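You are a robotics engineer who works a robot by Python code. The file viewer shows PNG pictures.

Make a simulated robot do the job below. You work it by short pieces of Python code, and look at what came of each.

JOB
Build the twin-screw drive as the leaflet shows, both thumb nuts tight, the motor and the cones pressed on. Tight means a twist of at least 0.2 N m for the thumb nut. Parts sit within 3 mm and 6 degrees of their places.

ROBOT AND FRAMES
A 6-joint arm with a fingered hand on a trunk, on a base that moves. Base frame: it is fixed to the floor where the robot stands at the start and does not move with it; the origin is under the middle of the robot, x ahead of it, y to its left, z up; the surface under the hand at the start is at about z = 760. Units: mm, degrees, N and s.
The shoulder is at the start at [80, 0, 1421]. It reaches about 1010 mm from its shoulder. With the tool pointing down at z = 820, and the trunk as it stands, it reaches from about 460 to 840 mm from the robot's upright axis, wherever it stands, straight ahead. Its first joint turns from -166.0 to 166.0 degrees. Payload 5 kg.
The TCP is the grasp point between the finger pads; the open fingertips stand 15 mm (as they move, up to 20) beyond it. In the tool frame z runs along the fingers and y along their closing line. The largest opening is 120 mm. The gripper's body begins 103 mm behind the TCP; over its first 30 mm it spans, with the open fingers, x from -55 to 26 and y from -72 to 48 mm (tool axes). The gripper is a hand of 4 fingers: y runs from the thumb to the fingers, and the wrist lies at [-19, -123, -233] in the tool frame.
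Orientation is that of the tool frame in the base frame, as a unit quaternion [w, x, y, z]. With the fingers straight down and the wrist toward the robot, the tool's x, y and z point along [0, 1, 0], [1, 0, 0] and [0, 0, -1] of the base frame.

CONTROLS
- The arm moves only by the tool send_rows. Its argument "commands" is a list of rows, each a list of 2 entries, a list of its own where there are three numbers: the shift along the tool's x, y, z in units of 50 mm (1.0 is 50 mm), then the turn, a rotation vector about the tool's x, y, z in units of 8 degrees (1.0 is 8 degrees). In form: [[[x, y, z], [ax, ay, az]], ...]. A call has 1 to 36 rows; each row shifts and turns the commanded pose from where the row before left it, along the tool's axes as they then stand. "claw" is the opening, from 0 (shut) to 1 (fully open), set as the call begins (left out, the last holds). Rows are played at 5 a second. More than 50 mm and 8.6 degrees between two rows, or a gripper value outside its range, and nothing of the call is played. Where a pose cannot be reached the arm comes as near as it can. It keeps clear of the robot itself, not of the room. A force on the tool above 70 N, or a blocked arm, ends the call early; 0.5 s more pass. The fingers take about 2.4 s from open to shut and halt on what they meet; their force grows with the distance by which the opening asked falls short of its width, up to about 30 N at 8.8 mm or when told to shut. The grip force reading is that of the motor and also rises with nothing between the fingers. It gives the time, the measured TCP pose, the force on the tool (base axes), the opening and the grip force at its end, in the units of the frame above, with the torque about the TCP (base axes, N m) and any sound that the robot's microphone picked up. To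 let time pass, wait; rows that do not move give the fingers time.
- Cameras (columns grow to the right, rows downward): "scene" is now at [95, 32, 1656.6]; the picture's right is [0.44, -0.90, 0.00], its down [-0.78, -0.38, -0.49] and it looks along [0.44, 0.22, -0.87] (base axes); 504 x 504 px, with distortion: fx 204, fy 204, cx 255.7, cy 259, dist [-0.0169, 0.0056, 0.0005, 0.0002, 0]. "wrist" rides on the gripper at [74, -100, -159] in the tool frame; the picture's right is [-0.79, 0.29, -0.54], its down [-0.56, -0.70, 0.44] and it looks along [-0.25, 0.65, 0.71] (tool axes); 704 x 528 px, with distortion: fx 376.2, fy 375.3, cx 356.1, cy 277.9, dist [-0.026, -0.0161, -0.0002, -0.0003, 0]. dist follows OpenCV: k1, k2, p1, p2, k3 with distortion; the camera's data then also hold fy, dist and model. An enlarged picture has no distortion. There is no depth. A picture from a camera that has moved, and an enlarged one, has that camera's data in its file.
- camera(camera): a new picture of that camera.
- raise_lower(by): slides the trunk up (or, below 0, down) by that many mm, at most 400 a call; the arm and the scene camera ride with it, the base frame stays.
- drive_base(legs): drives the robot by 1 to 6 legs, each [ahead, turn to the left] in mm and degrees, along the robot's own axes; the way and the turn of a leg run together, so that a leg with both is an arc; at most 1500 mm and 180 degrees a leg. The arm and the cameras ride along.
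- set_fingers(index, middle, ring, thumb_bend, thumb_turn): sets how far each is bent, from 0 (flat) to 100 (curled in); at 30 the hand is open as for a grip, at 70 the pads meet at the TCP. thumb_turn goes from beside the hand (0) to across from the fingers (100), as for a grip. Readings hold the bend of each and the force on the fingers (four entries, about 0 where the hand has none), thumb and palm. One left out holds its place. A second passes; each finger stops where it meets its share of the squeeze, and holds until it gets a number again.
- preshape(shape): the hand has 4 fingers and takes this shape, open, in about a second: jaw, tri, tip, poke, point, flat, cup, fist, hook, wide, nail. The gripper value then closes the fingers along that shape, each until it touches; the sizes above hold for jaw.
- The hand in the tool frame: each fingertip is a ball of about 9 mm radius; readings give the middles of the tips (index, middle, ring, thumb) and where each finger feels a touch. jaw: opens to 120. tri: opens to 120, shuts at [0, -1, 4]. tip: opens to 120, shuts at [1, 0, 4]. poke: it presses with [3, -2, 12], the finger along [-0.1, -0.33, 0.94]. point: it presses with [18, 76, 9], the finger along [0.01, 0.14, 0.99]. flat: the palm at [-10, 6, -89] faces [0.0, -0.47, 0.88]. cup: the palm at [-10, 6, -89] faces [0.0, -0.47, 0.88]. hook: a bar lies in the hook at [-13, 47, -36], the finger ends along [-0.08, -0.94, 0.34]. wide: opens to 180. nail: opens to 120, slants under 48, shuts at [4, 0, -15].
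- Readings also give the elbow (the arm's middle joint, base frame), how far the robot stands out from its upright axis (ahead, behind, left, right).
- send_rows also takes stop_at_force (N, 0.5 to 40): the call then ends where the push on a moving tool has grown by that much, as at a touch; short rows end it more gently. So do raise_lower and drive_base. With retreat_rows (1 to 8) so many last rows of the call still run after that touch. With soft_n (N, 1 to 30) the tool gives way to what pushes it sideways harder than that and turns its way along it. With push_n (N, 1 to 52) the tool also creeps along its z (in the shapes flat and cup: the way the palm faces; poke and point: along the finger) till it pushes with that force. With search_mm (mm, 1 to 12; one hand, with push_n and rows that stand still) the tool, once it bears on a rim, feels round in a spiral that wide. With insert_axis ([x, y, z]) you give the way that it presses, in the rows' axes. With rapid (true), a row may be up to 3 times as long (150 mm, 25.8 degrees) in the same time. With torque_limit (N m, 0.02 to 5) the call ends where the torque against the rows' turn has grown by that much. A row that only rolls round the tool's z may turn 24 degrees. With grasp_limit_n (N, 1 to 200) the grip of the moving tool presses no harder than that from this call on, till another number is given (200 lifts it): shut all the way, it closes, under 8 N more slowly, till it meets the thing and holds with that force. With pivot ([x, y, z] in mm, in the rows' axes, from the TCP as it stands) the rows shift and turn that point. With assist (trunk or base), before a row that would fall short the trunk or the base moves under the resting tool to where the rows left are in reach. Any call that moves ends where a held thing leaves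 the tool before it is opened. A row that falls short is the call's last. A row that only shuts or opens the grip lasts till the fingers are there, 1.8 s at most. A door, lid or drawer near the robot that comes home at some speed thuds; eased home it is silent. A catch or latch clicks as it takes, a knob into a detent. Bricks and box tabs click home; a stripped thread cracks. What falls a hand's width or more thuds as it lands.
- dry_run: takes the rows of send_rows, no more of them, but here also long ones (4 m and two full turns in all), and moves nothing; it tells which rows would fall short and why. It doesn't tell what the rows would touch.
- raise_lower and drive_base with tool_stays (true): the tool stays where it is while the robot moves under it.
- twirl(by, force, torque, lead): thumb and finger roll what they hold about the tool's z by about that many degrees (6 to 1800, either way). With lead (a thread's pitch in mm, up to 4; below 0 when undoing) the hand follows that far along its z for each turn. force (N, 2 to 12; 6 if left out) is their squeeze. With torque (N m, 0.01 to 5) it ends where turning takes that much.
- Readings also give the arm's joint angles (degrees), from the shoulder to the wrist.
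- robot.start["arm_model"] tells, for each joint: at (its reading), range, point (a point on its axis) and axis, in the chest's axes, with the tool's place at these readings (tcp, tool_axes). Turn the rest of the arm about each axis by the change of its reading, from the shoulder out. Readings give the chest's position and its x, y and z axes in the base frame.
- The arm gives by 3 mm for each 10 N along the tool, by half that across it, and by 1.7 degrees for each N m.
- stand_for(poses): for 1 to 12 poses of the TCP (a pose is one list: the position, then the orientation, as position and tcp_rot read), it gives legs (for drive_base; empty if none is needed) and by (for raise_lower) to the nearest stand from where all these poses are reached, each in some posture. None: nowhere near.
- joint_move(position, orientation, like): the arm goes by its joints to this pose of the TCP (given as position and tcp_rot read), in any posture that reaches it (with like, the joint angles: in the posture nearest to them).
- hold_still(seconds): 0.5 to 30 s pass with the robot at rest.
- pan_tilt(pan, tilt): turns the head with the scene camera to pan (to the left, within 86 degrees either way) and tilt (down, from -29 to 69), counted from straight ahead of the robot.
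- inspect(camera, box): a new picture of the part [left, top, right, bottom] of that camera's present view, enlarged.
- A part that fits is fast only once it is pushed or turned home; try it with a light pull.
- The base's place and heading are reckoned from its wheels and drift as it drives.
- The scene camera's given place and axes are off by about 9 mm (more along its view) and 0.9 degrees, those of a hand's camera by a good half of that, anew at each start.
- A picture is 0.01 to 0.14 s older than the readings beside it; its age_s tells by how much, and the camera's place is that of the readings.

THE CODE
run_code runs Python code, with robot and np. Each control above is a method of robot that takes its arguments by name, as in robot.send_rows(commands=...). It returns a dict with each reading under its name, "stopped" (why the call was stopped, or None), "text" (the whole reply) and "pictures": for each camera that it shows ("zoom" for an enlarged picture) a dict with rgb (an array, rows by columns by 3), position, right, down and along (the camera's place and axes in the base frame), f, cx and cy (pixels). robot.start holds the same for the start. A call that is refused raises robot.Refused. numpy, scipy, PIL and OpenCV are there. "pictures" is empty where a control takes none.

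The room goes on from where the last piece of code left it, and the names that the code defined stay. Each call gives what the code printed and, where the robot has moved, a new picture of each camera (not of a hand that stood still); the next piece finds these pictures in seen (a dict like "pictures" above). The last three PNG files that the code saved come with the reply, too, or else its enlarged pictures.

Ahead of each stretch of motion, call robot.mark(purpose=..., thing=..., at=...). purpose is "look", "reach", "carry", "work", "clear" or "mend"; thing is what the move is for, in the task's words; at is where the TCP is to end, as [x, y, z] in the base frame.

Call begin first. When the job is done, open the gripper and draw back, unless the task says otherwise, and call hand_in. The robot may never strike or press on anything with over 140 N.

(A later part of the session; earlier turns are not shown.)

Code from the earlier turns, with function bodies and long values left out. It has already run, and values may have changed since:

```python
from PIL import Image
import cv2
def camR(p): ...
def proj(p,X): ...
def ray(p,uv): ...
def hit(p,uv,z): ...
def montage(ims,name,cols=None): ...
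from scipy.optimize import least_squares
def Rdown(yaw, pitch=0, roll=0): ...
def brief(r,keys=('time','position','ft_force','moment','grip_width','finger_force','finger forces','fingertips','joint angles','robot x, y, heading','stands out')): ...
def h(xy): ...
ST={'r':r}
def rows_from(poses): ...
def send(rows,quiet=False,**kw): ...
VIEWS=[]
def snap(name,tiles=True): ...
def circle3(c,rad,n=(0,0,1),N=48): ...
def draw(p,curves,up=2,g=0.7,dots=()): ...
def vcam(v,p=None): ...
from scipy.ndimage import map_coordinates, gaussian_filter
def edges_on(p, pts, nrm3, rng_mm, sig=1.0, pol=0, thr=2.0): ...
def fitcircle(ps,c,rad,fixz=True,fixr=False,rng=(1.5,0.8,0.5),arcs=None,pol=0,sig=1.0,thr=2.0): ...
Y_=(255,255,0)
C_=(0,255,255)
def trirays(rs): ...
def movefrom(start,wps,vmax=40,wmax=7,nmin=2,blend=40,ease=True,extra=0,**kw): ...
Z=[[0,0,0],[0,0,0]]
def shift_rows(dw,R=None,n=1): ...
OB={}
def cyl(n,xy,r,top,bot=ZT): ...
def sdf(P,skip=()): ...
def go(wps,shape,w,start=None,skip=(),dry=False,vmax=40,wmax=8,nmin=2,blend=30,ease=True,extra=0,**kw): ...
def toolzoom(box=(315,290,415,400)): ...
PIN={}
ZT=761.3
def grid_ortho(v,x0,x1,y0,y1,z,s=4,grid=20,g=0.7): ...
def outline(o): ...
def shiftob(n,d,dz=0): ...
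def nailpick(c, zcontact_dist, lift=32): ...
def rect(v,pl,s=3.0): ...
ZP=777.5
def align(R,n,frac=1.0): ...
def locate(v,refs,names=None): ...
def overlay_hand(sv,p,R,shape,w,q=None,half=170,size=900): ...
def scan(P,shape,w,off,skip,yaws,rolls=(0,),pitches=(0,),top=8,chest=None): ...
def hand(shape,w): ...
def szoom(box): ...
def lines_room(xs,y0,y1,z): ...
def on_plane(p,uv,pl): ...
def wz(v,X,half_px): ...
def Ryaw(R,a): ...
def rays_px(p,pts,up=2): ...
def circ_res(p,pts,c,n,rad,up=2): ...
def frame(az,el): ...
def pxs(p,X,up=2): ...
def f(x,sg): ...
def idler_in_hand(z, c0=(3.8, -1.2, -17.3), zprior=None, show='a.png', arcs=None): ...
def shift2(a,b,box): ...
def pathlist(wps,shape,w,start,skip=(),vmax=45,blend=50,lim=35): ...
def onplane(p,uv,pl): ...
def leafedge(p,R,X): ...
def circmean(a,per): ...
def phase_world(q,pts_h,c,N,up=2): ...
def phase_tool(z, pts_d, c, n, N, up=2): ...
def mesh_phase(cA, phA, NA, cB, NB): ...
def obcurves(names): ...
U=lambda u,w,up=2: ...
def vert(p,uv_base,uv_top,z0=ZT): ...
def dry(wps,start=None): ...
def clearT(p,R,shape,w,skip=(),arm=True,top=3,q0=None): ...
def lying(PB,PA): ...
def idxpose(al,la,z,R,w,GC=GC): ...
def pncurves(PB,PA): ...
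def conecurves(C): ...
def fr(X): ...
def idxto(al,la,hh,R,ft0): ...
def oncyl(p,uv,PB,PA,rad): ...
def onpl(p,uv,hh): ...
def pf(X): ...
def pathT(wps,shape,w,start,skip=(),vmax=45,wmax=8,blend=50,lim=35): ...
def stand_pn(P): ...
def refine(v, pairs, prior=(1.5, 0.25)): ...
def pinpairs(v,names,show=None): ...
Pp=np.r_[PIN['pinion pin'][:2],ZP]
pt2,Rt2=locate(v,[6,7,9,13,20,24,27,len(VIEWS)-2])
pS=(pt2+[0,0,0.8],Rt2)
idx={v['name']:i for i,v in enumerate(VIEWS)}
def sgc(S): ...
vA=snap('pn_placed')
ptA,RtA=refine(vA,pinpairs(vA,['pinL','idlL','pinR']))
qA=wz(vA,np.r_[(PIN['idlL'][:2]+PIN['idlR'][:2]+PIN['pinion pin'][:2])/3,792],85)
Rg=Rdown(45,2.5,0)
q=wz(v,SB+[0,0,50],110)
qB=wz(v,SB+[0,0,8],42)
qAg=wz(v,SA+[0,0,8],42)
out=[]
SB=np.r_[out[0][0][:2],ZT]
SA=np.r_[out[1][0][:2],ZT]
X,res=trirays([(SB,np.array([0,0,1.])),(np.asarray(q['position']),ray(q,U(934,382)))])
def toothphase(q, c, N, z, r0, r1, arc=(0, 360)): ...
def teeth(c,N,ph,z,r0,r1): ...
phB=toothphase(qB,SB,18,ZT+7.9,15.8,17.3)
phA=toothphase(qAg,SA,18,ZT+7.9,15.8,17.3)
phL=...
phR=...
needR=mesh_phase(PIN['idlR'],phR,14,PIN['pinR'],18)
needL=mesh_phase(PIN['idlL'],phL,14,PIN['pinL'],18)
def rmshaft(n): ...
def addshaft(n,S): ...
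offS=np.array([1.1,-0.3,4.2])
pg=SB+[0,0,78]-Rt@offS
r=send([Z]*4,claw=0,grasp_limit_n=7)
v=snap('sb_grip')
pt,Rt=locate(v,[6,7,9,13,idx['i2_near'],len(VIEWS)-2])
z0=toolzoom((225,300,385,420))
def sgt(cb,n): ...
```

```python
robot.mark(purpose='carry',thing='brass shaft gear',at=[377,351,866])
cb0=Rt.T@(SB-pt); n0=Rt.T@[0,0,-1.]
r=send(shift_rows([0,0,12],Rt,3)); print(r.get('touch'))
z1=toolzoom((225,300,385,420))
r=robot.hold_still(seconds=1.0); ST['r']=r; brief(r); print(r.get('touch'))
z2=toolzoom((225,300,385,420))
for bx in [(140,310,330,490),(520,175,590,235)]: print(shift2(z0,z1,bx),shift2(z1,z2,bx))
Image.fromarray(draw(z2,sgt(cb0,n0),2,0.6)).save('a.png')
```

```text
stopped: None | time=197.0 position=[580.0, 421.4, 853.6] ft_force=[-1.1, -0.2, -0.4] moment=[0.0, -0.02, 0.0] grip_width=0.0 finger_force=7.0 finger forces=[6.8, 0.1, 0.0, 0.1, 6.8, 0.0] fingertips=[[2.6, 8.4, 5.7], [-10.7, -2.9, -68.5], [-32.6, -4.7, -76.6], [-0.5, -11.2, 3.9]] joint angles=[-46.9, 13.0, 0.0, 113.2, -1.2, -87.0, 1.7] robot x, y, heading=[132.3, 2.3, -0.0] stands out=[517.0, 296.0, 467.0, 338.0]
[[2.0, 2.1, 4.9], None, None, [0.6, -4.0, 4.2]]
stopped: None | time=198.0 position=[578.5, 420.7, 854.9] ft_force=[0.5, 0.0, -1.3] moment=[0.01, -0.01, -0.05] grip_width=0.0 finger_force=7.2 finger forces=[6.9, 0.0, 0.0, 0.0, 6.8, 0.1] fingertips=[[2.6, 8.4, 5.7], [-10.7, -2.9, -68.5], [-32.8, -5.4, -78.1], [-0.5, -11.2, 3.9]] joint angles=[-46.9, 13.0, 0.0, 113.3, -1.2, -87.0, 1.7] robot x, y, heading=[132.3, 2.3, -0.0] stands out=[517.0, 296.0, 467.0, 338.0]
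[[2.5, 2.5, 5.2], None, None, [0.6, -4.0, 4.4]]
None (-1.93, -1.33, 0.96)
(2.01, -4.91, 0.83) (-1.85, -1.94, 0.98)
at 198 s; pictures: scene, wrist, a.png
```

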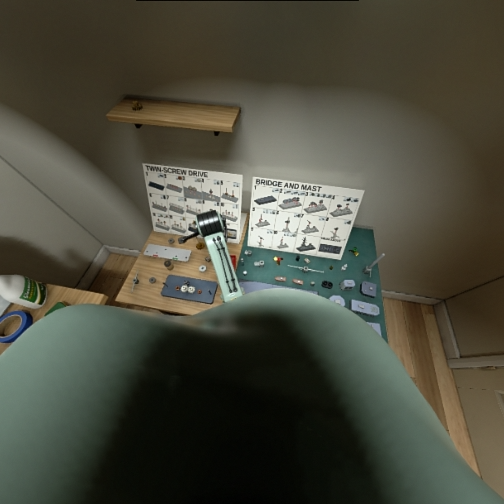

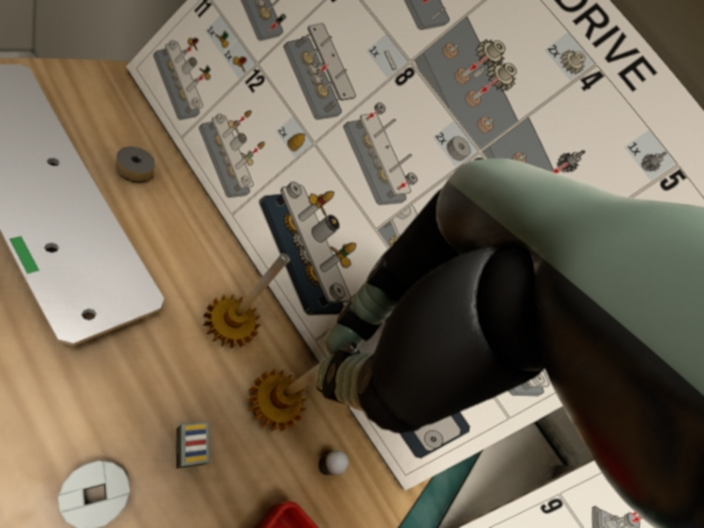

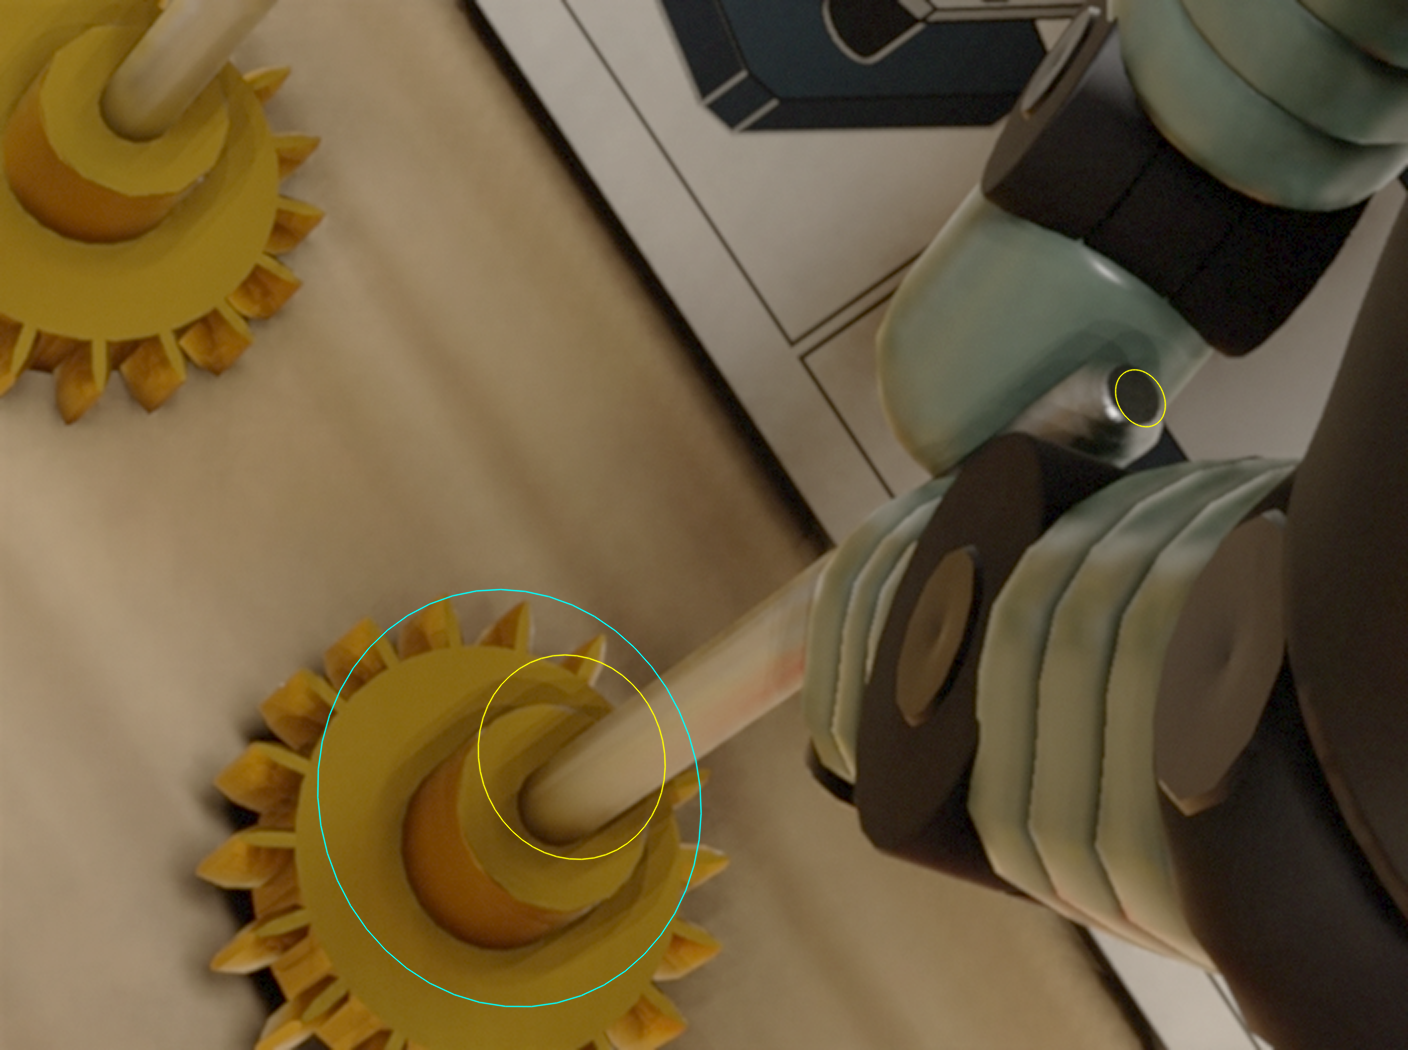

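```python
for nm,bx in (('index',(432,130,500,225)),('index knuckle',(490,60,600,150)),('thumb tip',(398,270,450,390)),('thumb joint',(440,260,520,380)),('top',(548,178,590,222)),('gear',(200,330,330,480))): print(nm,shift2(z0,z1,bx),shift2(z1,z2,bx))
print(ST['r']['text'])
```

```text
index (-1.1, 1.98, 0.71) (-0.46, 0.68, 0.97)
index knuckle (-0.23, 0.43, 1.0) (0.07, 0.15, 1.0)
thumb tip (3.61, 0.8, 0.95) (-4.59, -1.26, 0.97)
thumb joint (2.77, 0.69, 1.0) (-4.06, -1.88, 0.99)
top (2.12, -4.84, 0.79) (-1.78, -1.88, 0.98)
gear None (-2.78, 0.06, 0.99)
time: 198.0
position: [578.5, 420.7, 854.9]
tcp_rot: [0.007, 0.383, 0.923, 0.019]
ft_force: [0.5, 0.0, -1.3]
mean force: [0.11, 0.0, -0.93]
moment: [0.01, -0.01, -0.05]
grip_width: 0.0
finger_force: 7.2
shape: tip
bend: [68.0, 100.0, 100.0, 69.0, 100.0]
finger forces: [6.9, 0.0, 0.0, 0.0, 6.8, 0.1]
fingertips: [[2.6, 8.4, 5.7], [-10.7, -2.9, -68.5], [-32.8, -5.4, -78.1], [-0.5, -11.2, 3.9]]
touch: [[2.5, 2.5, 5.2], -, -, [0.6, -4.0, 4.4]]
joint angles: [-46.9, 13.0, 0.0, 113.3, -1.2, -87.0, 1.7]
elbow: [299.8, 95.8, 913.8]
trunk travel left (down, up): [-580.0, 260.0]
robot x, y, heading: [132.3, 2.3, -0.0]
stands out: [517.0, 296.0, 467.0, 338.0]
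chest position: [129.4, 1.1, 1300.4]
chest axes: [[1.0, 0.0014, -0.0001], [-0.0014, 1.0, -0.0002], [0.0001, 0.0002, 1.0]]
head pan, tilt: [26.2, 60.6]
at 198 s; pictures: none, as the robot has not moved
```

```python
def sg_in_hand(z,cb,n,topuv=None,show=None):
    # disc rim (r 15.45, 8 above the bottom) and the shaft's top (93 above); depth along the axis is kept
    t=np.radians(np.arange(0,360,3.)); o=np.asarray(z['position']); top=cb-93*n; c=cb-8*n; ztop=top[2]
    if topuv is not None: top=hit(z,topuv,ztop)
    for rg in (6,3,1.5,0.7,0.4):
        a=np.cross([0,1,0],n); a/=np.linalg.norm(a); b=np.cross(n,a); n3=np.outer(np.cos(t),a)+np.outer(np.sin(t),b)
        if rg>1: 
            # coarse: centroid of the flat yellow disc and hub
            pass
        uv,ok=edges_on(z,c+15.45*n3,n3,min(rg,1.5),1.0,0,1.5)
        d=h((uv[ok]-[z['cx'],z['cy']])/z['f'])@camR(z).T
        def f(x):
            nn=np.r_[x[:2],1]; nn/=np.linalg.norm(nn); cc=top+85*nn
            X=o+d*(((cc-o)@nn)/(d@nn))[:,None]; return np.linalg.norm(X-cc,axis=1)-x[2]
        s=least_squares(f,np.r_[n[:2]/n[2],15.45],loss='cauchy',f_scale=0.12); n=np.r_[s.x[:2],1]; n/=np.linalg.norm(n); c=top+85*n
    a=np.cross([0,1,0],n); a/=np.linalg.norm(a); b=np.cross(n,a)
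    tt=np.radians(np.arange(-100,110,0.25))+np.pi/2; G=cv2.GaussianBlur(z['rgb'].astype(np.float32).sum(2),(0,0),1); prof=0
    for r_ in np.linspace(15.8,17.3,7):
        uv=proj(z,c+0.1*n+r_*(np.outer(np.sin(tt),a)+np.outer(np.cos(tt),b))); prof=prof+map_coordinates(G,[uv[:,1],uv[:,0]],order=1,mode='nearest')
    prof=prof-gaussian_filter(prof,40,mode='nearest'); ph=np.degrees(tt)%20
    sc_=np.array([prof[abs((ph-x+10)%20-10)<1.2].mean() for x in np.arange(0,20,0.25)]); php=np.argmax(sc_)*0.25
    cb=top+93*n; print('cb',cb,'n',n,'r',s.x[2].round(2),'inl',(abs(s.fun)<.2).sum(),'phase',php)
    if show:
        T=[(np.array([c+r_*(np.sin(x)*a+np.cos(x)*b) for r_ in (15.5,19.6)]),(255,0,0)) for x in np.radians(php+np.arange(18)*20)]
        Image.fromarray(draw(z,sgt(cb,n)+T,2,0.6)).save(show)
    return cb,n,php
z2=toolzoom((225,310,385,440))
top0=cb0-93*n0; cg=hit(z2,proj(z2,hit(z1,U(488,850),cb0[2]-8)),cb0[2]-8); nn=(cg-top0)/np.linalg.norm(cg-top0)
TOPUV=proj(z2,hit(z1,U(1136,393),top0[2]))
cb,n1,php=sg_in_hand(z2,top0+93*nn,nn,TOPUV,'a.png')
```

```text
cb [ 1.65 -8.68 81.73] n [-0.01 -0.1   1.  ] r 15.45 inl 99 phase 15.75
at 198 s; pictures: a.png
```

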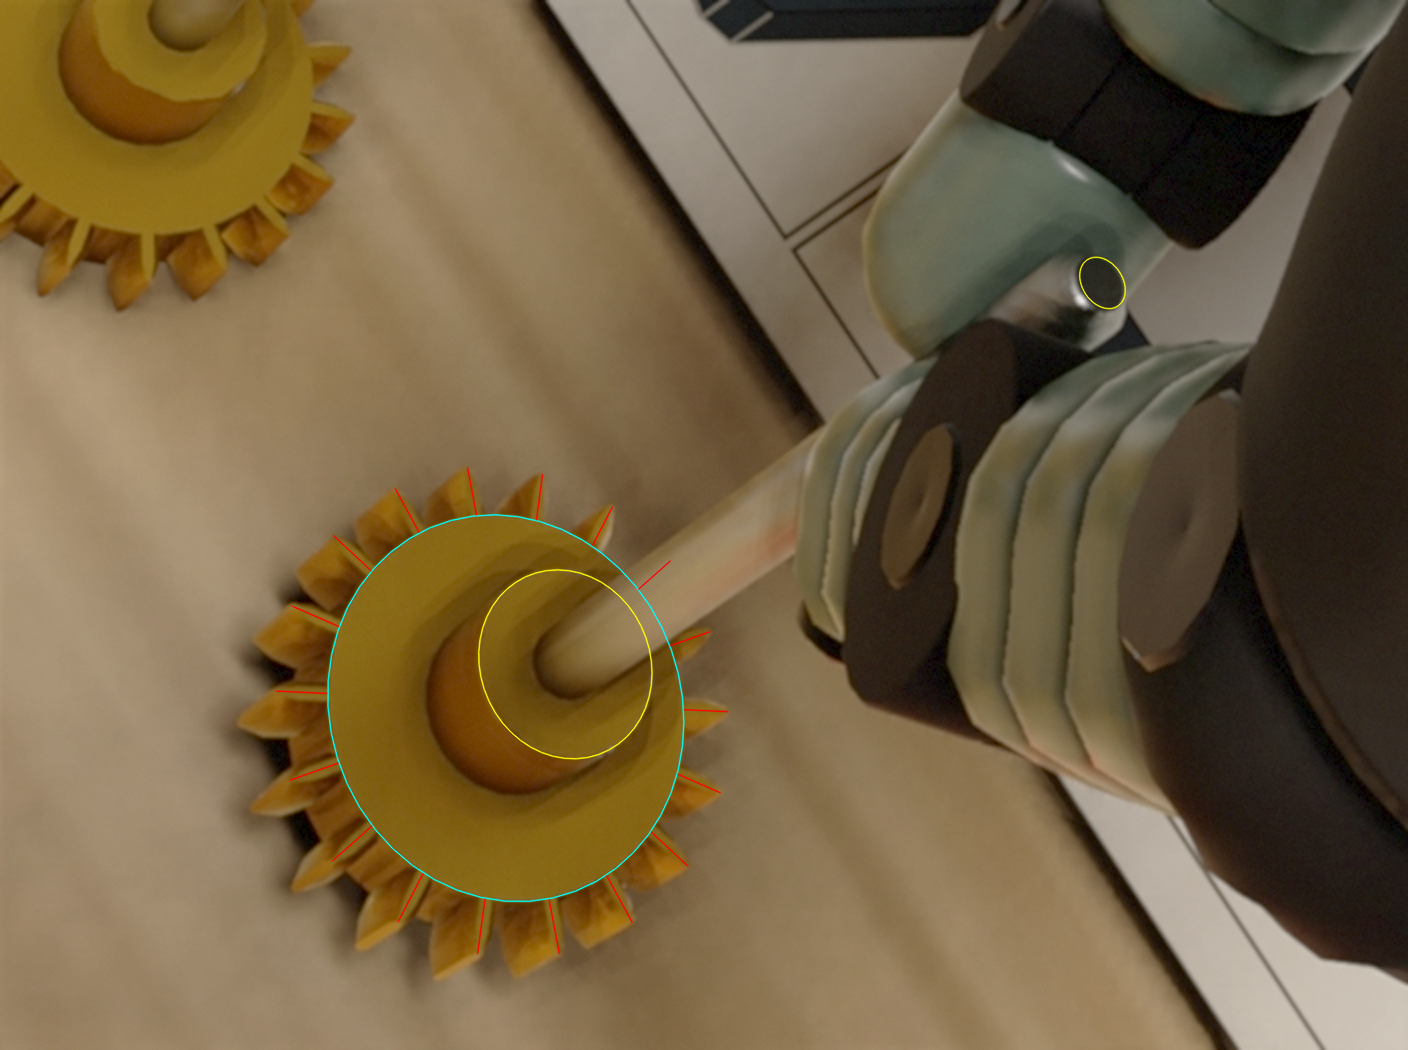

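```python
pl_=pt+[0,0,12]
yw=(needR-php)%20+40; Rp=align(Rdown(yw,5,0),n1); pp=PIN['pinR']+[0,0,8]-Rp@cb; print(yw,pp)
wps=[(pl_+[-6,-2,32],None),(pp+[30,8,14],Rp),(pp,Rp)]
P=pathT(wps,'tip',5,(pl_,Rt),vmax=28,blend=20,lim=25)
def carried(P,cb,n,rad,skip=()):
    a=circle3(cb,rad,n,24); return [min((round(float(d.min()),1),k) for k,d in sdf(a@R.T+p,skip).items()) for p,R in P]
print(carried(P,cb,n1,19.8))
r=send(rows_from(P)+[Z]); print(r.get('touch'))
v=snap('sb_over'); pt,Rt=locate(v,[6,7,9,13,20,24,27]); pt,Rt=refine(v,pinpairs(v,['pinL','idlL'])); print(pt,pp)
z3=toolzoom((225,310,385,440))
print(shift2(z2,z3,(175,265,330,440)),shift2(z2,z3,(530,120,570,165)))
Image.fromarray(draw(z3,sgt(cb,n1),2,0.6)).save('a.png')
```

```text
46.28465477488906 [377.65 350.68 880.17]
rows 11 max dq 4.0
[(21.4, 'flag'), (21.7, 'flag'), (29.6, 'flag'), (31.3, 'flag'), (31.6, 'flag'), (32.2, 'radar'), (32.9, 'radar'), (33.0, 'base'), (30.9, 'idl2'), (15.3, 'idl2h'), (5.9, 'idl2h'), (4.7, 'idl2h')]
stopped: None | time=200.6 position=[378.2, 352.1, 880.9] ft_force=[0.1, 0.0, -1.3] moment=[0.0, -0.01, -0.03] grip_width=0.0 finger_force=7.2 finger forces=[6.8, 0.0, 0.0, 0.1, 6.8, 0.1] fingertips=[[2.6, 8.4, 5.7], [-10.7, -2.9, -68.5], [-32.8, -5.4, -78.1], [0.8, -10.5, 4.1]] joint angles=[-70.0, -8.6, 0.0, 142.8, -15.8, -94.3, 17.5] robot x, y, heading=[132.3, 2.3, -0.0] stands out=[313.0, 296.0, 395.0, 338.0]
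[[2.6, 1.8, 4.9], None, None, [2.1, -3.7, 3.5]]
reg n 342 inl 337 med 0.02 [-0.21 -1.24 -0.1   0.14  0.08  0.04]
pinL [ 0.1  -0.11  0.  ] 2.0 (np.float64(0.05), 86)
idlL [-0.02 -0.33  0.  ] 2.34 (np.float64(0.07), 76)
refine [ 0.26  0.54 -0.33  0.01 -0.03 -0.12] res [-0.02  0.06  0.02 -0.06]
[378.58 351.65 880.87] [377.65 350.68 880.17]
(-0.34, -5.16, 0.8) (-1.99, 4.97, 0.55)
at 201 s; pictures: scene, wrist, a.png
```

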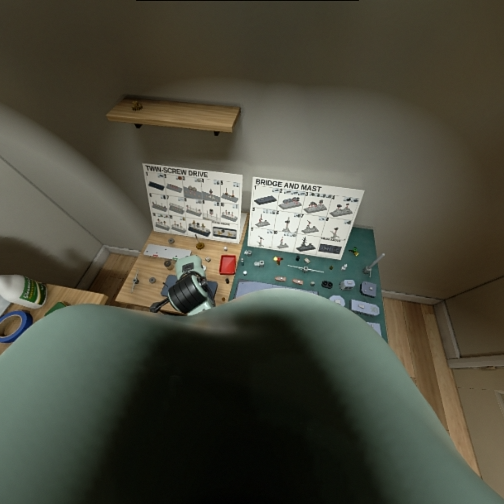

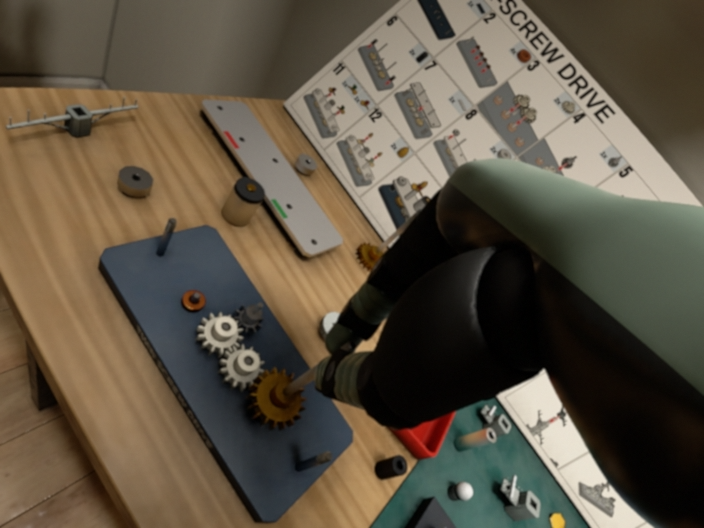

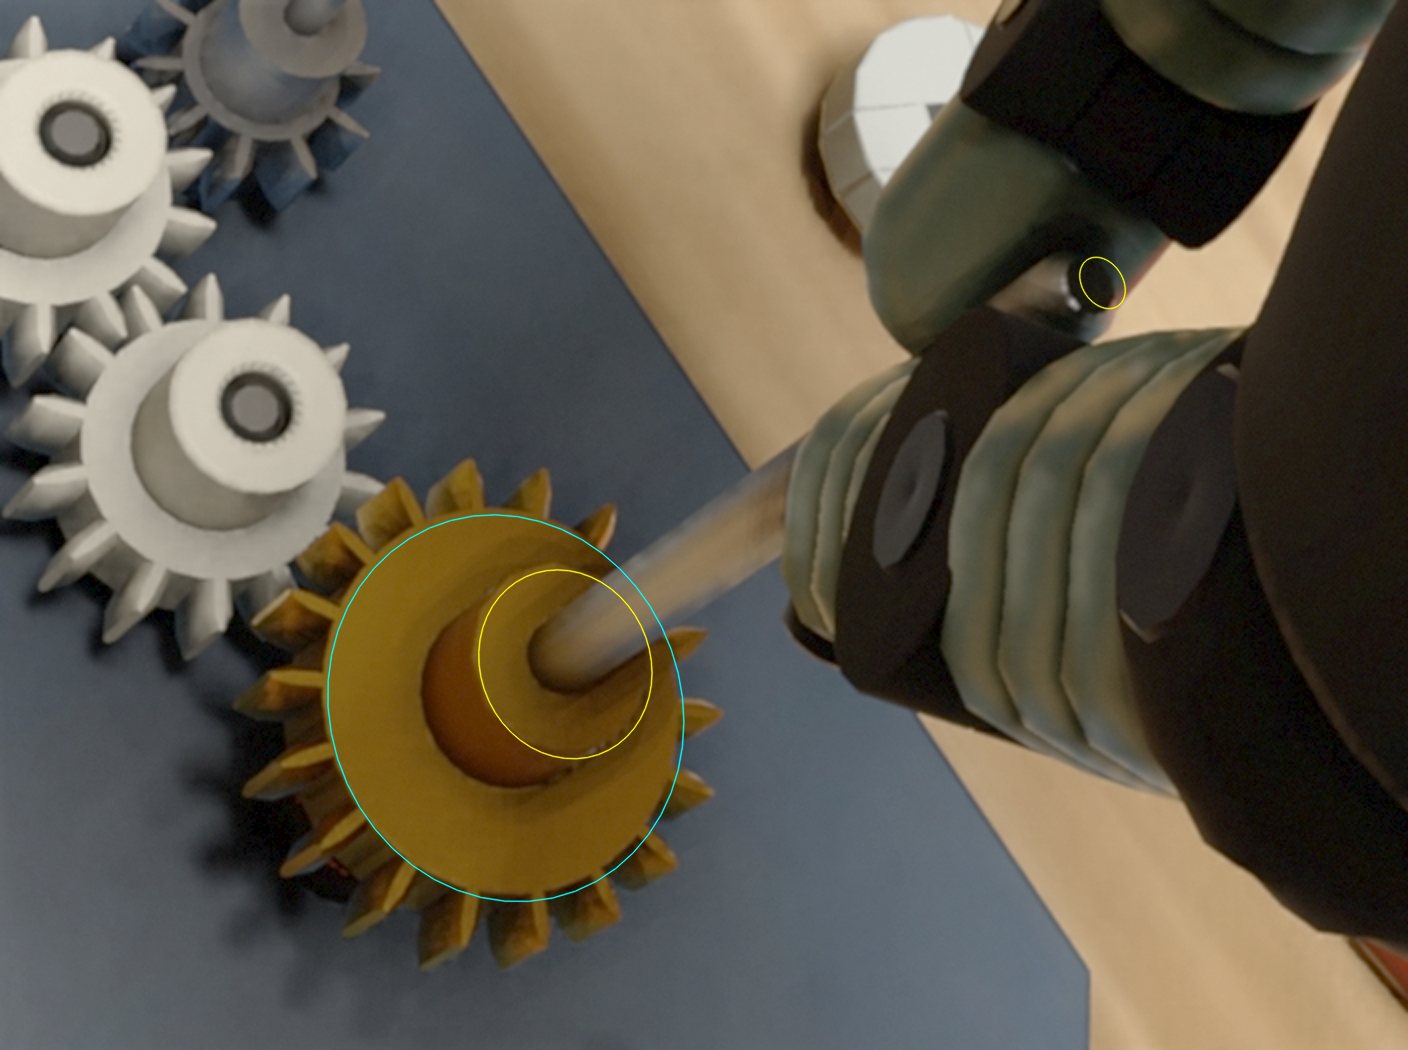

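```python
cb,n1,php=sg_in_hand(z3,cb,n1,U(1092,283),'a.png')
zw=vcam(v,z3)
phR=phase_world(zw,[(p,790.7) for p in [(212,274),(288,295),(348,344),(384,416),(134,285),(68,330),(38,395)]],PIN['idlR'],14)
needR=mesh_phase(PIN['idlR'],phR,14,PIN['pinR'],18); yaw_now=np.degrees(np.arctan2(Rt[1,1],Rt[0,1]))
print(phR,needR,'turn by',(needR-php-yaw_now+10)%20-10,'offset',PIN['pinR']-(pt+Rt@cb),'axis',Rt@n1)
POST={'R':np.array([389.4,306,819.]),'L':np.array([335.2,483,819.])}
qp=[wz(v,POST[k]-[0,0,18],40) for k in 'RL']
montage([draw(x,[(circle3(POST[k],2),Y_),(circle3(np.r_[POST[k][:2],ZP],3),C_)],1,0.6) for x,k in zip(qp,'RL')],'b.png')
```

```text
cb [ 2.27 -8.33 81.81] n [-0.01 -0.09  1.  ] r 15.42 inl 102 phase 13.5
  r 16.0 a 22.9;  r 16.1 a 23.3;  r 16.0 a 24.3;  r 15.8 a 23.8;  r 16.0 a 22.8;  r 16.0 a 23.1;  r 15.5 a 20.7;
23.01132473752507 2.418874096576218 turn by 2.9605629286767936 offset [-0.58 -1.25 -8.66] axis [ 0.  0. -1.]
at 201 s; pictures: a.png, b.png
```

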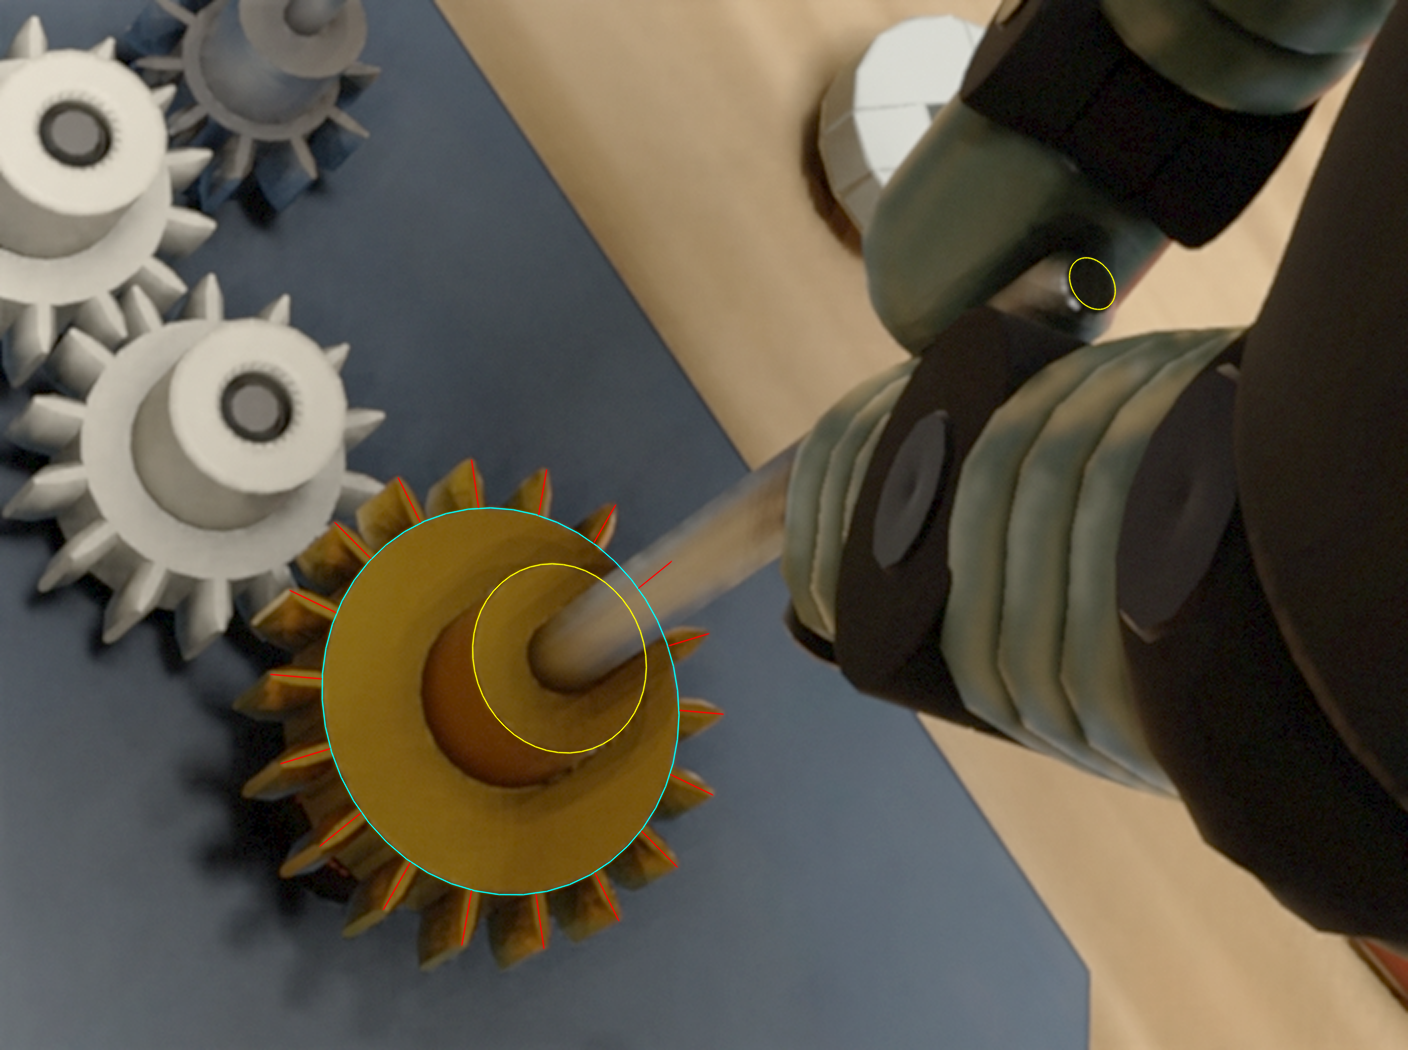

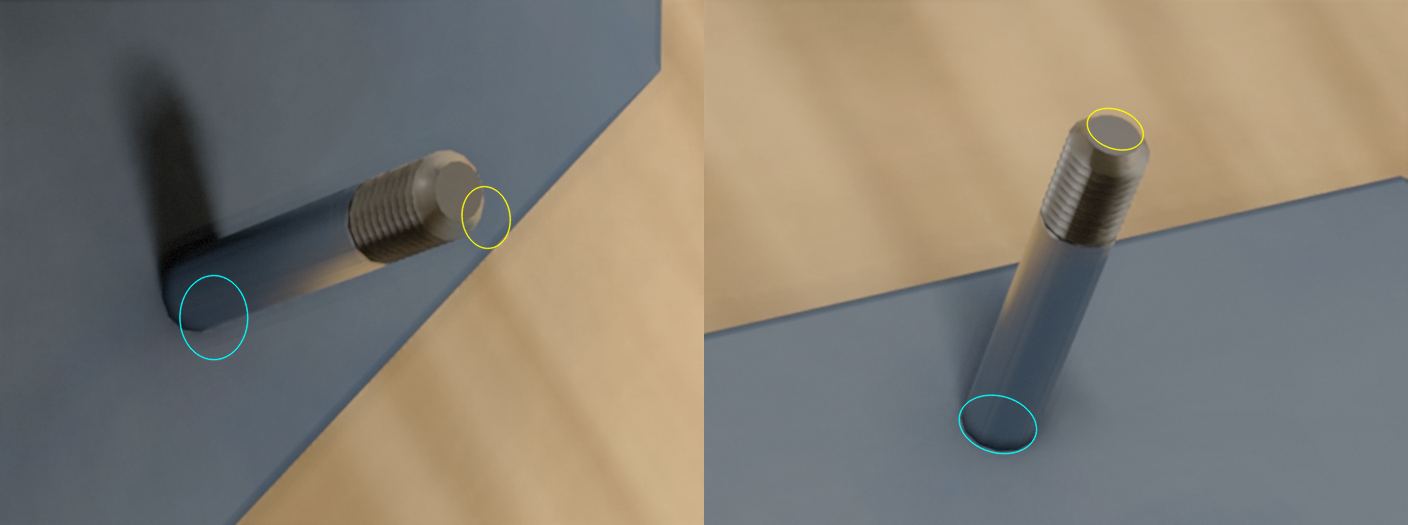

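```python
for k,x,ub,ut in (('R',qp[0],(196,289),(459,190)),('L',qp[1],(294,421),(411,132))):
    B,zt,res=vert(x,ub,ut,ZP); POST[k]=np.r_[(B[:2]+hit(x,ut,zt)[:2])/2,zt]; print(k,B,zt,res); cyl('post'+k,POST[k],3,zt)
print(np.linalg.norm(POST['R'][:2]-POST['L'][:2]),np.linalg.norm(POST['R'][:2]-PIN['pinR'][:2]),np.linalg.norm(POST['L'][:2]-PIN['pinL'][:2]))
Rn=Ryaw(Rt,3.0); pn=PIN['pinR']+[0,0,3]-Rn@cb
r=movefrom((pt,Rt),[(pn,Rn)],nmin=3,extra=1)
v=snap('sb_near'); pt,Rt=locate(v,[6,7,9,13,len(VIEWS)-2]); z4=toolzoom((225,310,385,440)); cb,n1,php=sg_in_hand(z4,cb,n1,None,'a.png')
d=PIN['pinR']-(pt+Rt@cb); print(d,(needR-php-np.degrees(np.arctan2(Rt[1,1],Rt[0,1]))+10)%20-10)
```

```text
R [388.69 308.42 777.5 ] 818.0206808328006 [0.05, 0.05]
L [335.28 483.28 777.5 ] 818.2991300984585 [0.07, 0.07]
182.83717657975757 45.352316411285464 45.712646266566104
stopped: None | time=201.6 position=[377.6, 350.9, 874.0] ft_force=[-0.5, 0.9, -1.1] moment=[-0.01, 0.01, -0.01] grip_width=0.0 finger_force=6.7 finger forces=[6.8, 0.1, 0.1, 0.0, 6.8, 0.0] fingertips=[[2.6, 8.4, 5.7], [-10.7, -2.9, -68.5], [-32.8, -5.4, -78.1], [0.8, -10.5, 4.1]] joint angles=[-68.3, -9.7, 0.0, 142.6, -12.6, -92.3, 14.3] robot x, y, heading=[132.3, 2.3, -0.0] stands out=[312.0, 296.0, 394.0, 338.0]
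reg n 314 inl 229 med 0.05 [-1.   -0.96 -0.05  0.04  0.09 -0.06]
cb [ 2.45 -7.51 81.88] n [-0.01 -0.08  1.  ] r 15.45 inl 103 phase 13.75
[ 0.83  0.01 -2.87] -0.47181180355823216
at 202 s; pictures: scene, wrist, a.png
```

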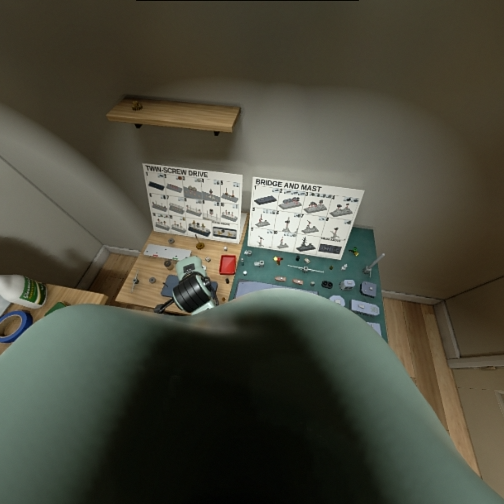

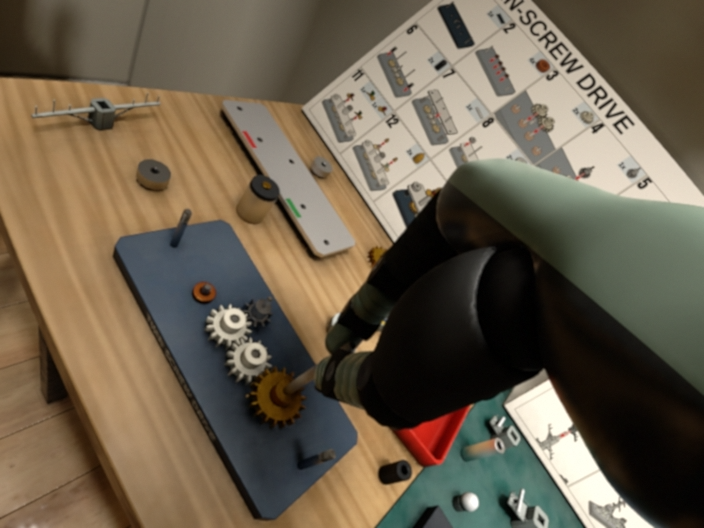

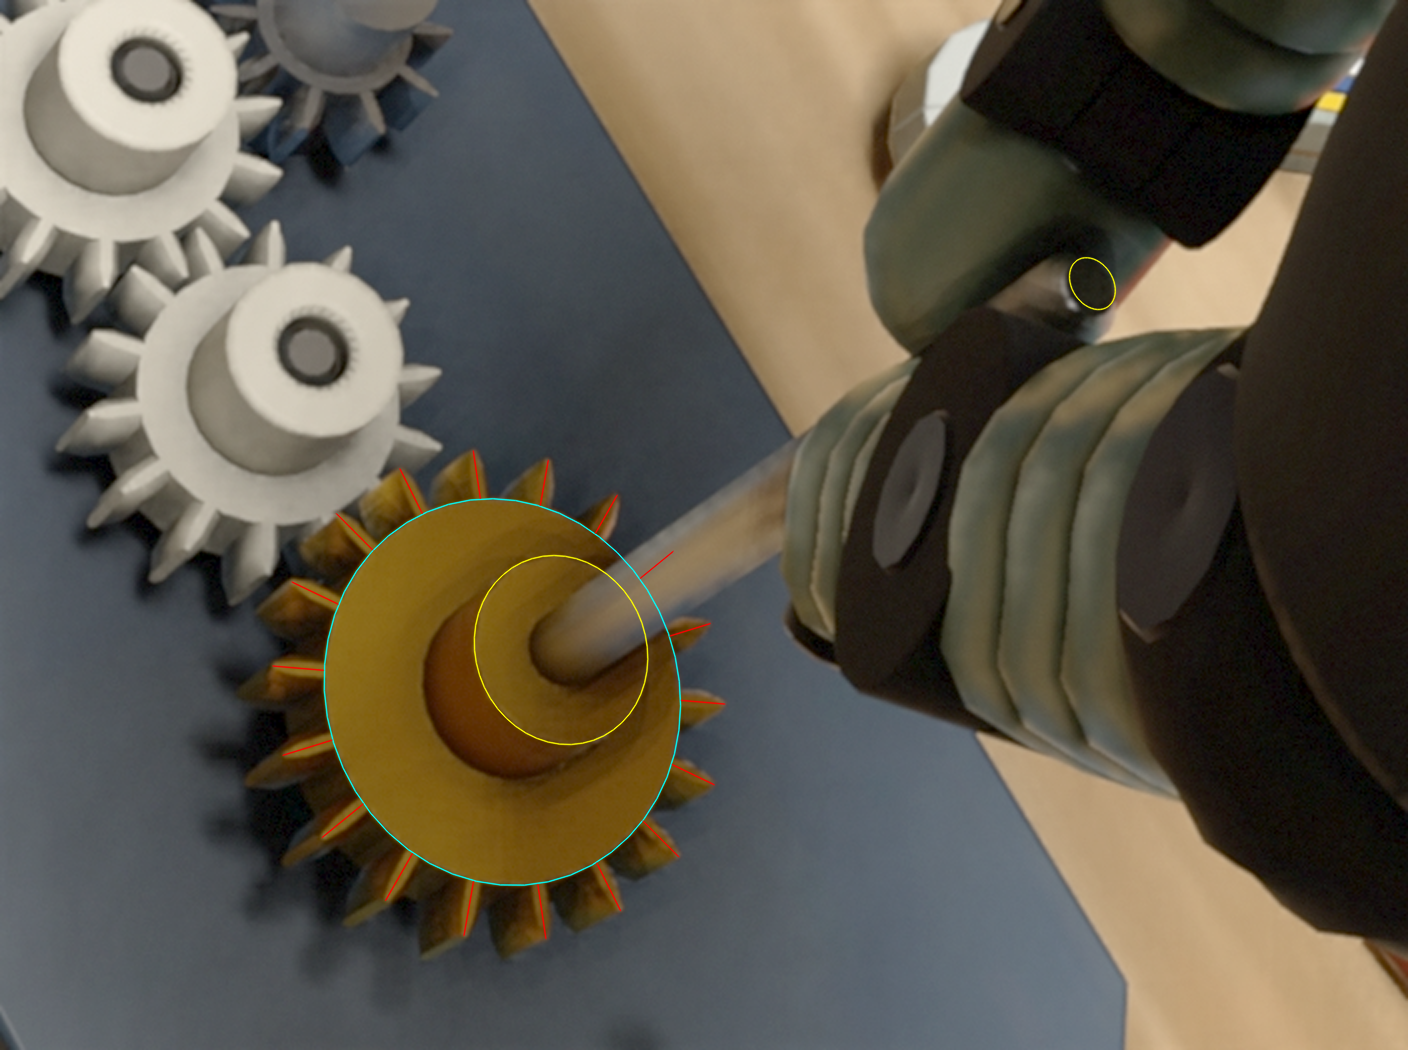

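```python
pt,Rt=refine(v,pinpairs(v,['pinL'])); d=PIN['pinR']-(pt+Rt@cb); print(d)
r=send(shift_rows([d[0]*0.8,d[1]*0.8,-0.7],Rt,1)+shift_rows([0,0,d[2]+0.7-7.2],Rt,6),stop_at_force=3); print(r.get('touch'))
v=snap('sb_in'); pt2,Rt2=locate(v,[6,7,9,13]); z5=toolzoom((225,310,385,440)); cb2,n2,php=sg_in_hand(z5,cb,n1,None,'a.png')
print(pt2+Rt2@cb2,PIN['pinR'],Rt2@n2)
```

```text
pinL [-0.14 -0.29  0.  ] 1.99 (np.float64(0.05), 84)
refine [0.05 0.12 0.09 0.02 0.01 0.01] res [ 0. -0.]
[ 0.74 -0.19 -3.  ]
stopped: None | time=203.3 position=[378.4, 350.8, 866.1] ft_force=[-0.2, 0.4, -0.8] moment=[-0.01, -0.01, 0.04] grip_width=0.0 finger_force=7.3 finger forces=[6.7, 0.0, 0.1, 0.0, 6.8, 0.0] fingertips=[[2.6, 8.4, 5.7], [-10.7, -2.9, -68.5], [-32.8, -5.4, -78.1], [0.8, -10.5, 4.1]] joint angles=[-68.2, -10.7, 0.0, 141.4, -12.4, -90.1, 14.6] robot x, y, heading=[132.3, 2.3, -0.0] stands out=[313.0, 296.0, 394.0, 338.0]
[[3.5, 1.4, 4.5], None, None, [2.6, -4.4, 3.8]]
reg n 218 inl 217 med 0.02 [-0.4  -0.72 -0.97  0.02 -0.04  0.05]
cb [ 2.41 -7.92 81.84] n [-0.01 -0.08  1.  ] r 15.45 inl 104 phase 13.75
[375.2  351.59 783.  ] [375.51 351.76 790.  ] [ 0.    0.01 -1.  ]
at 203 s; pictures: scene, wrist, a.png
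```

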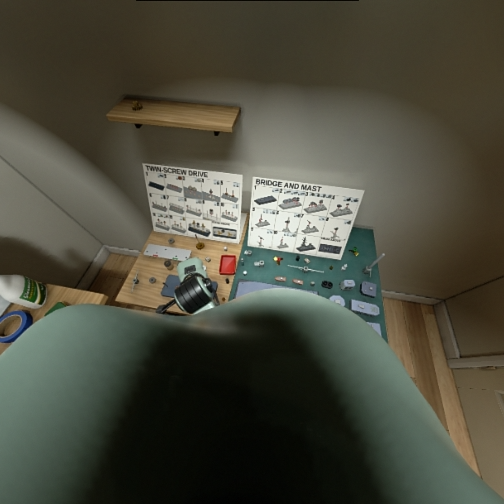

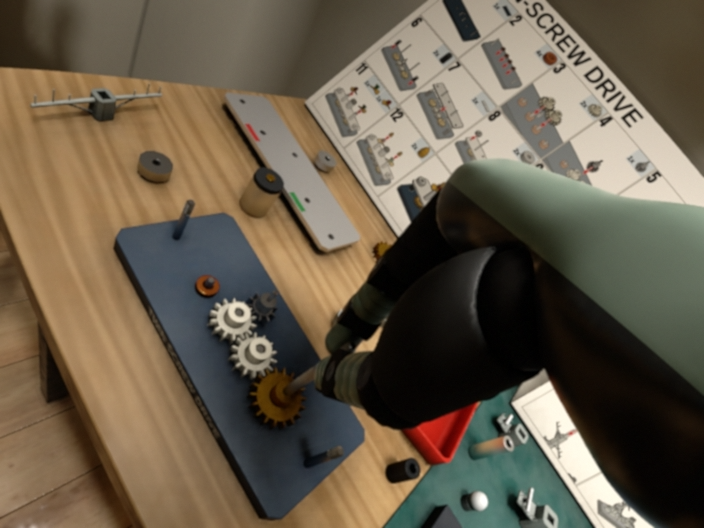

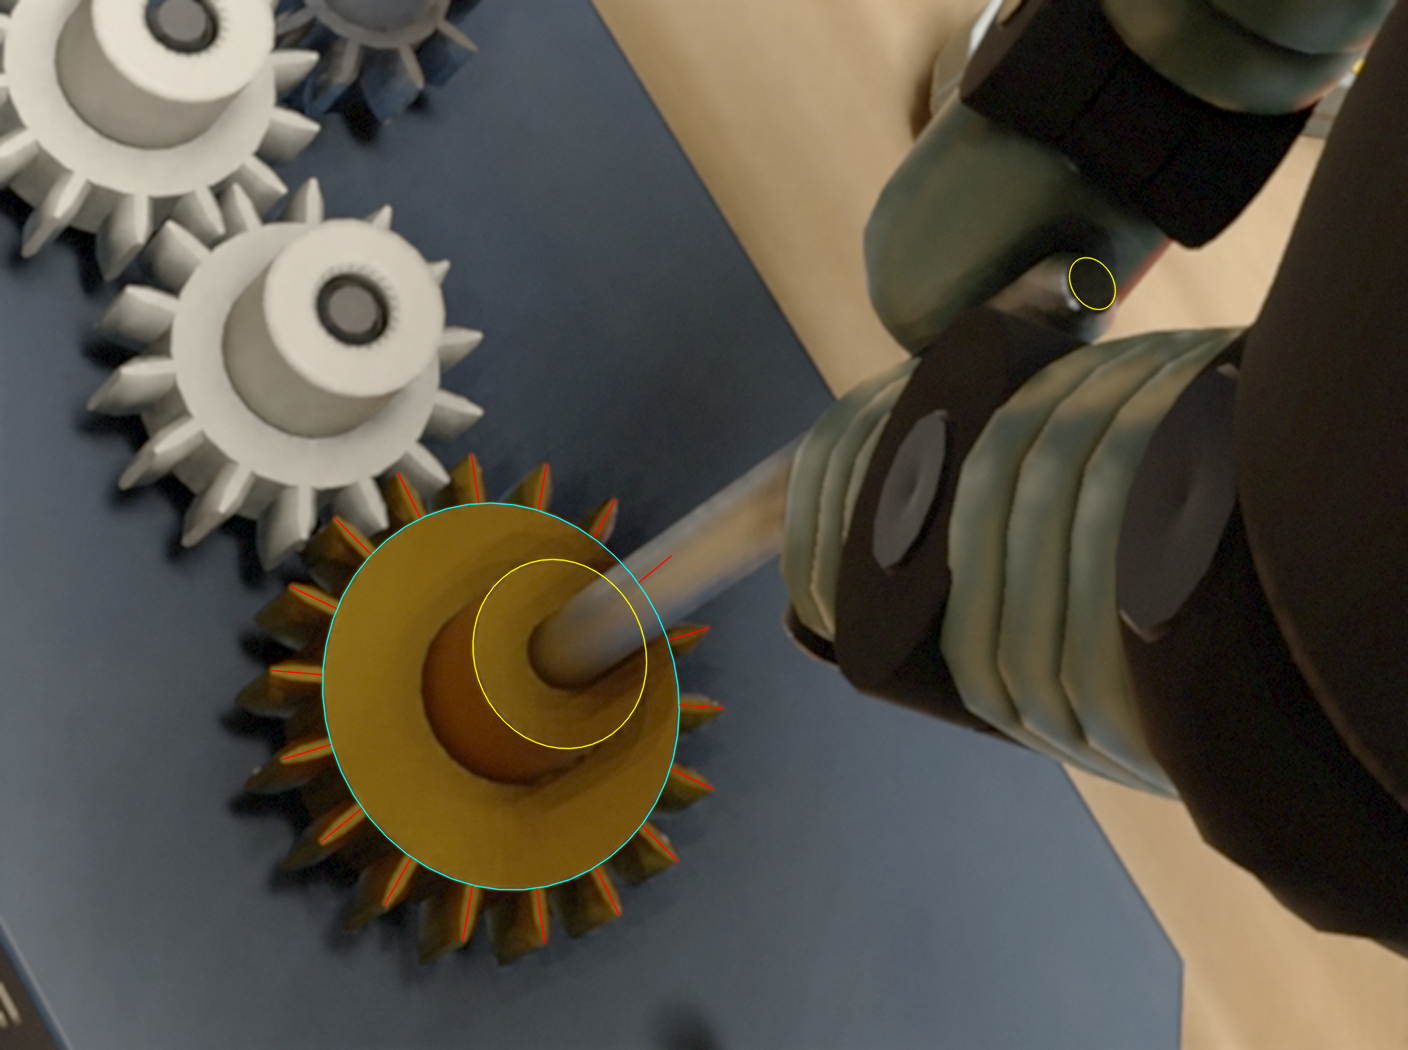

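```python
SR=np.r_[PIN['pinR'][:2],783.2]; 
robot.mark(purpose='clear',thing='brass shaft gear',at=(pt2+[0,0,32]).round(0).tolist())
r=send([Z,Z]+shift_rows([0,0,8],Rt2,1)+shift_rows([0,0,22],Rt2,2),claw=16/120); print(r.get('touch'))
addshaft('shR',SR)
vA=snap('sb_placed'); ptA,RtA=locate(vA,[6,7,9,13]); print(ptA)
qA=wz(vA,SR+[-8,22,30],120)
Image.fromarray(draw(qA,sgt(SR,np.array([0,0,-1.])),2,0.6)).save('b.png')
Rg=Rdown(48,4.5,0); pg=SA+[0,0,78]-Rg@offS
robot.mark(purpose='reach',thing='second brass shaft gear',at=pg.round(0).tolist())
r=go([(ptA+[22,15,6],None),(pg+[-30,-20,42],Rg),(pg+[0,0,26],Rg)],'tip',16,start=(ptA,RtA),vmax=40,blend=30)
v=snap('sa_hover'); pt,Rt=locate(v,[6,7,9,13,idx['i2_near'],[i for i,x in enumerate(VIEWS) if x['name']=='sb_hover'][0]]); print(pt,pg+[0,0,26])
q=wz(v,SA+[0,0,50],110)
Image.fromarray(draw(q,sgt(SA,np.array([0,0,-1.])),2,0.6)).save('a.png')
```

```text
stopped: None | time=205.5 position=[376.8, 350.3, 894.7] ft_force=[0.6, 0.2, 0.3] moment=[0.01, -0.01, 0.03] grip_width=17.5 finger_force=0.1 finger forces=[0.0, 0.1, 0.1, 0.1, 0.0, 0.0] fingertips=[[1.7, 17.2, 4.6], [-11.0, -5.0, -56.1], [-33.4, -8.1, -65.9], [0.4, -18.5, 3.2]] joint angles=[-68.3, -7.6, 0.0, 144.9, -12.6, -96.5, 13.3] robot x, y, heading=[132.3, 2.3, -0.0] stands out=[312.0, 296.0, 393.0, 338.0]
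None
reg n 186 inl 184 med 0.02 [-0.76 -1.1   0.14  0.18  0.06  0.05]
[376.64 349.4  895.59]
rows 8 worst (('shaftA', 7.9, 15), array([566., 480., 870.])) ikerr 0.0 q5 min -97.0 q3 max 145.0 max dq 7.0
stopped: None | time=207.5 position=[567.9, 480.3, 869.4] ft_force=[-1.0, -0.4, -0.3] moment=[0.0, -0.01, 0.0] grip_width=17.5 finger_force=0.1 finger forces=[0.0, 0.1, 0.0, 0.0, 0.1, 0.0] fingertips=[[1.7, 17.2, 4.6], [-11.0, -5.0, -56.1], [-33.4, -8.1, -65.9], [0.4, -18.5, 3.2]] joint angles=[-52.3, 17.7, 0.0, 108.2, -2.8, -84.9, 3.7] robot x, y, heading=[132.3, 2.3, -0.0] stands out=[504.0, 296.0, 526.0, 338.0]
reg n 215 inl 213 med 0.03 [-0.86 -0.88  0.16  0.03  0.08 -0.05]
[566.64 480.36 869.82] [566.09 479.85 869.51]
at 208 s; pictures: scene, wrist, b.png, a.png
```

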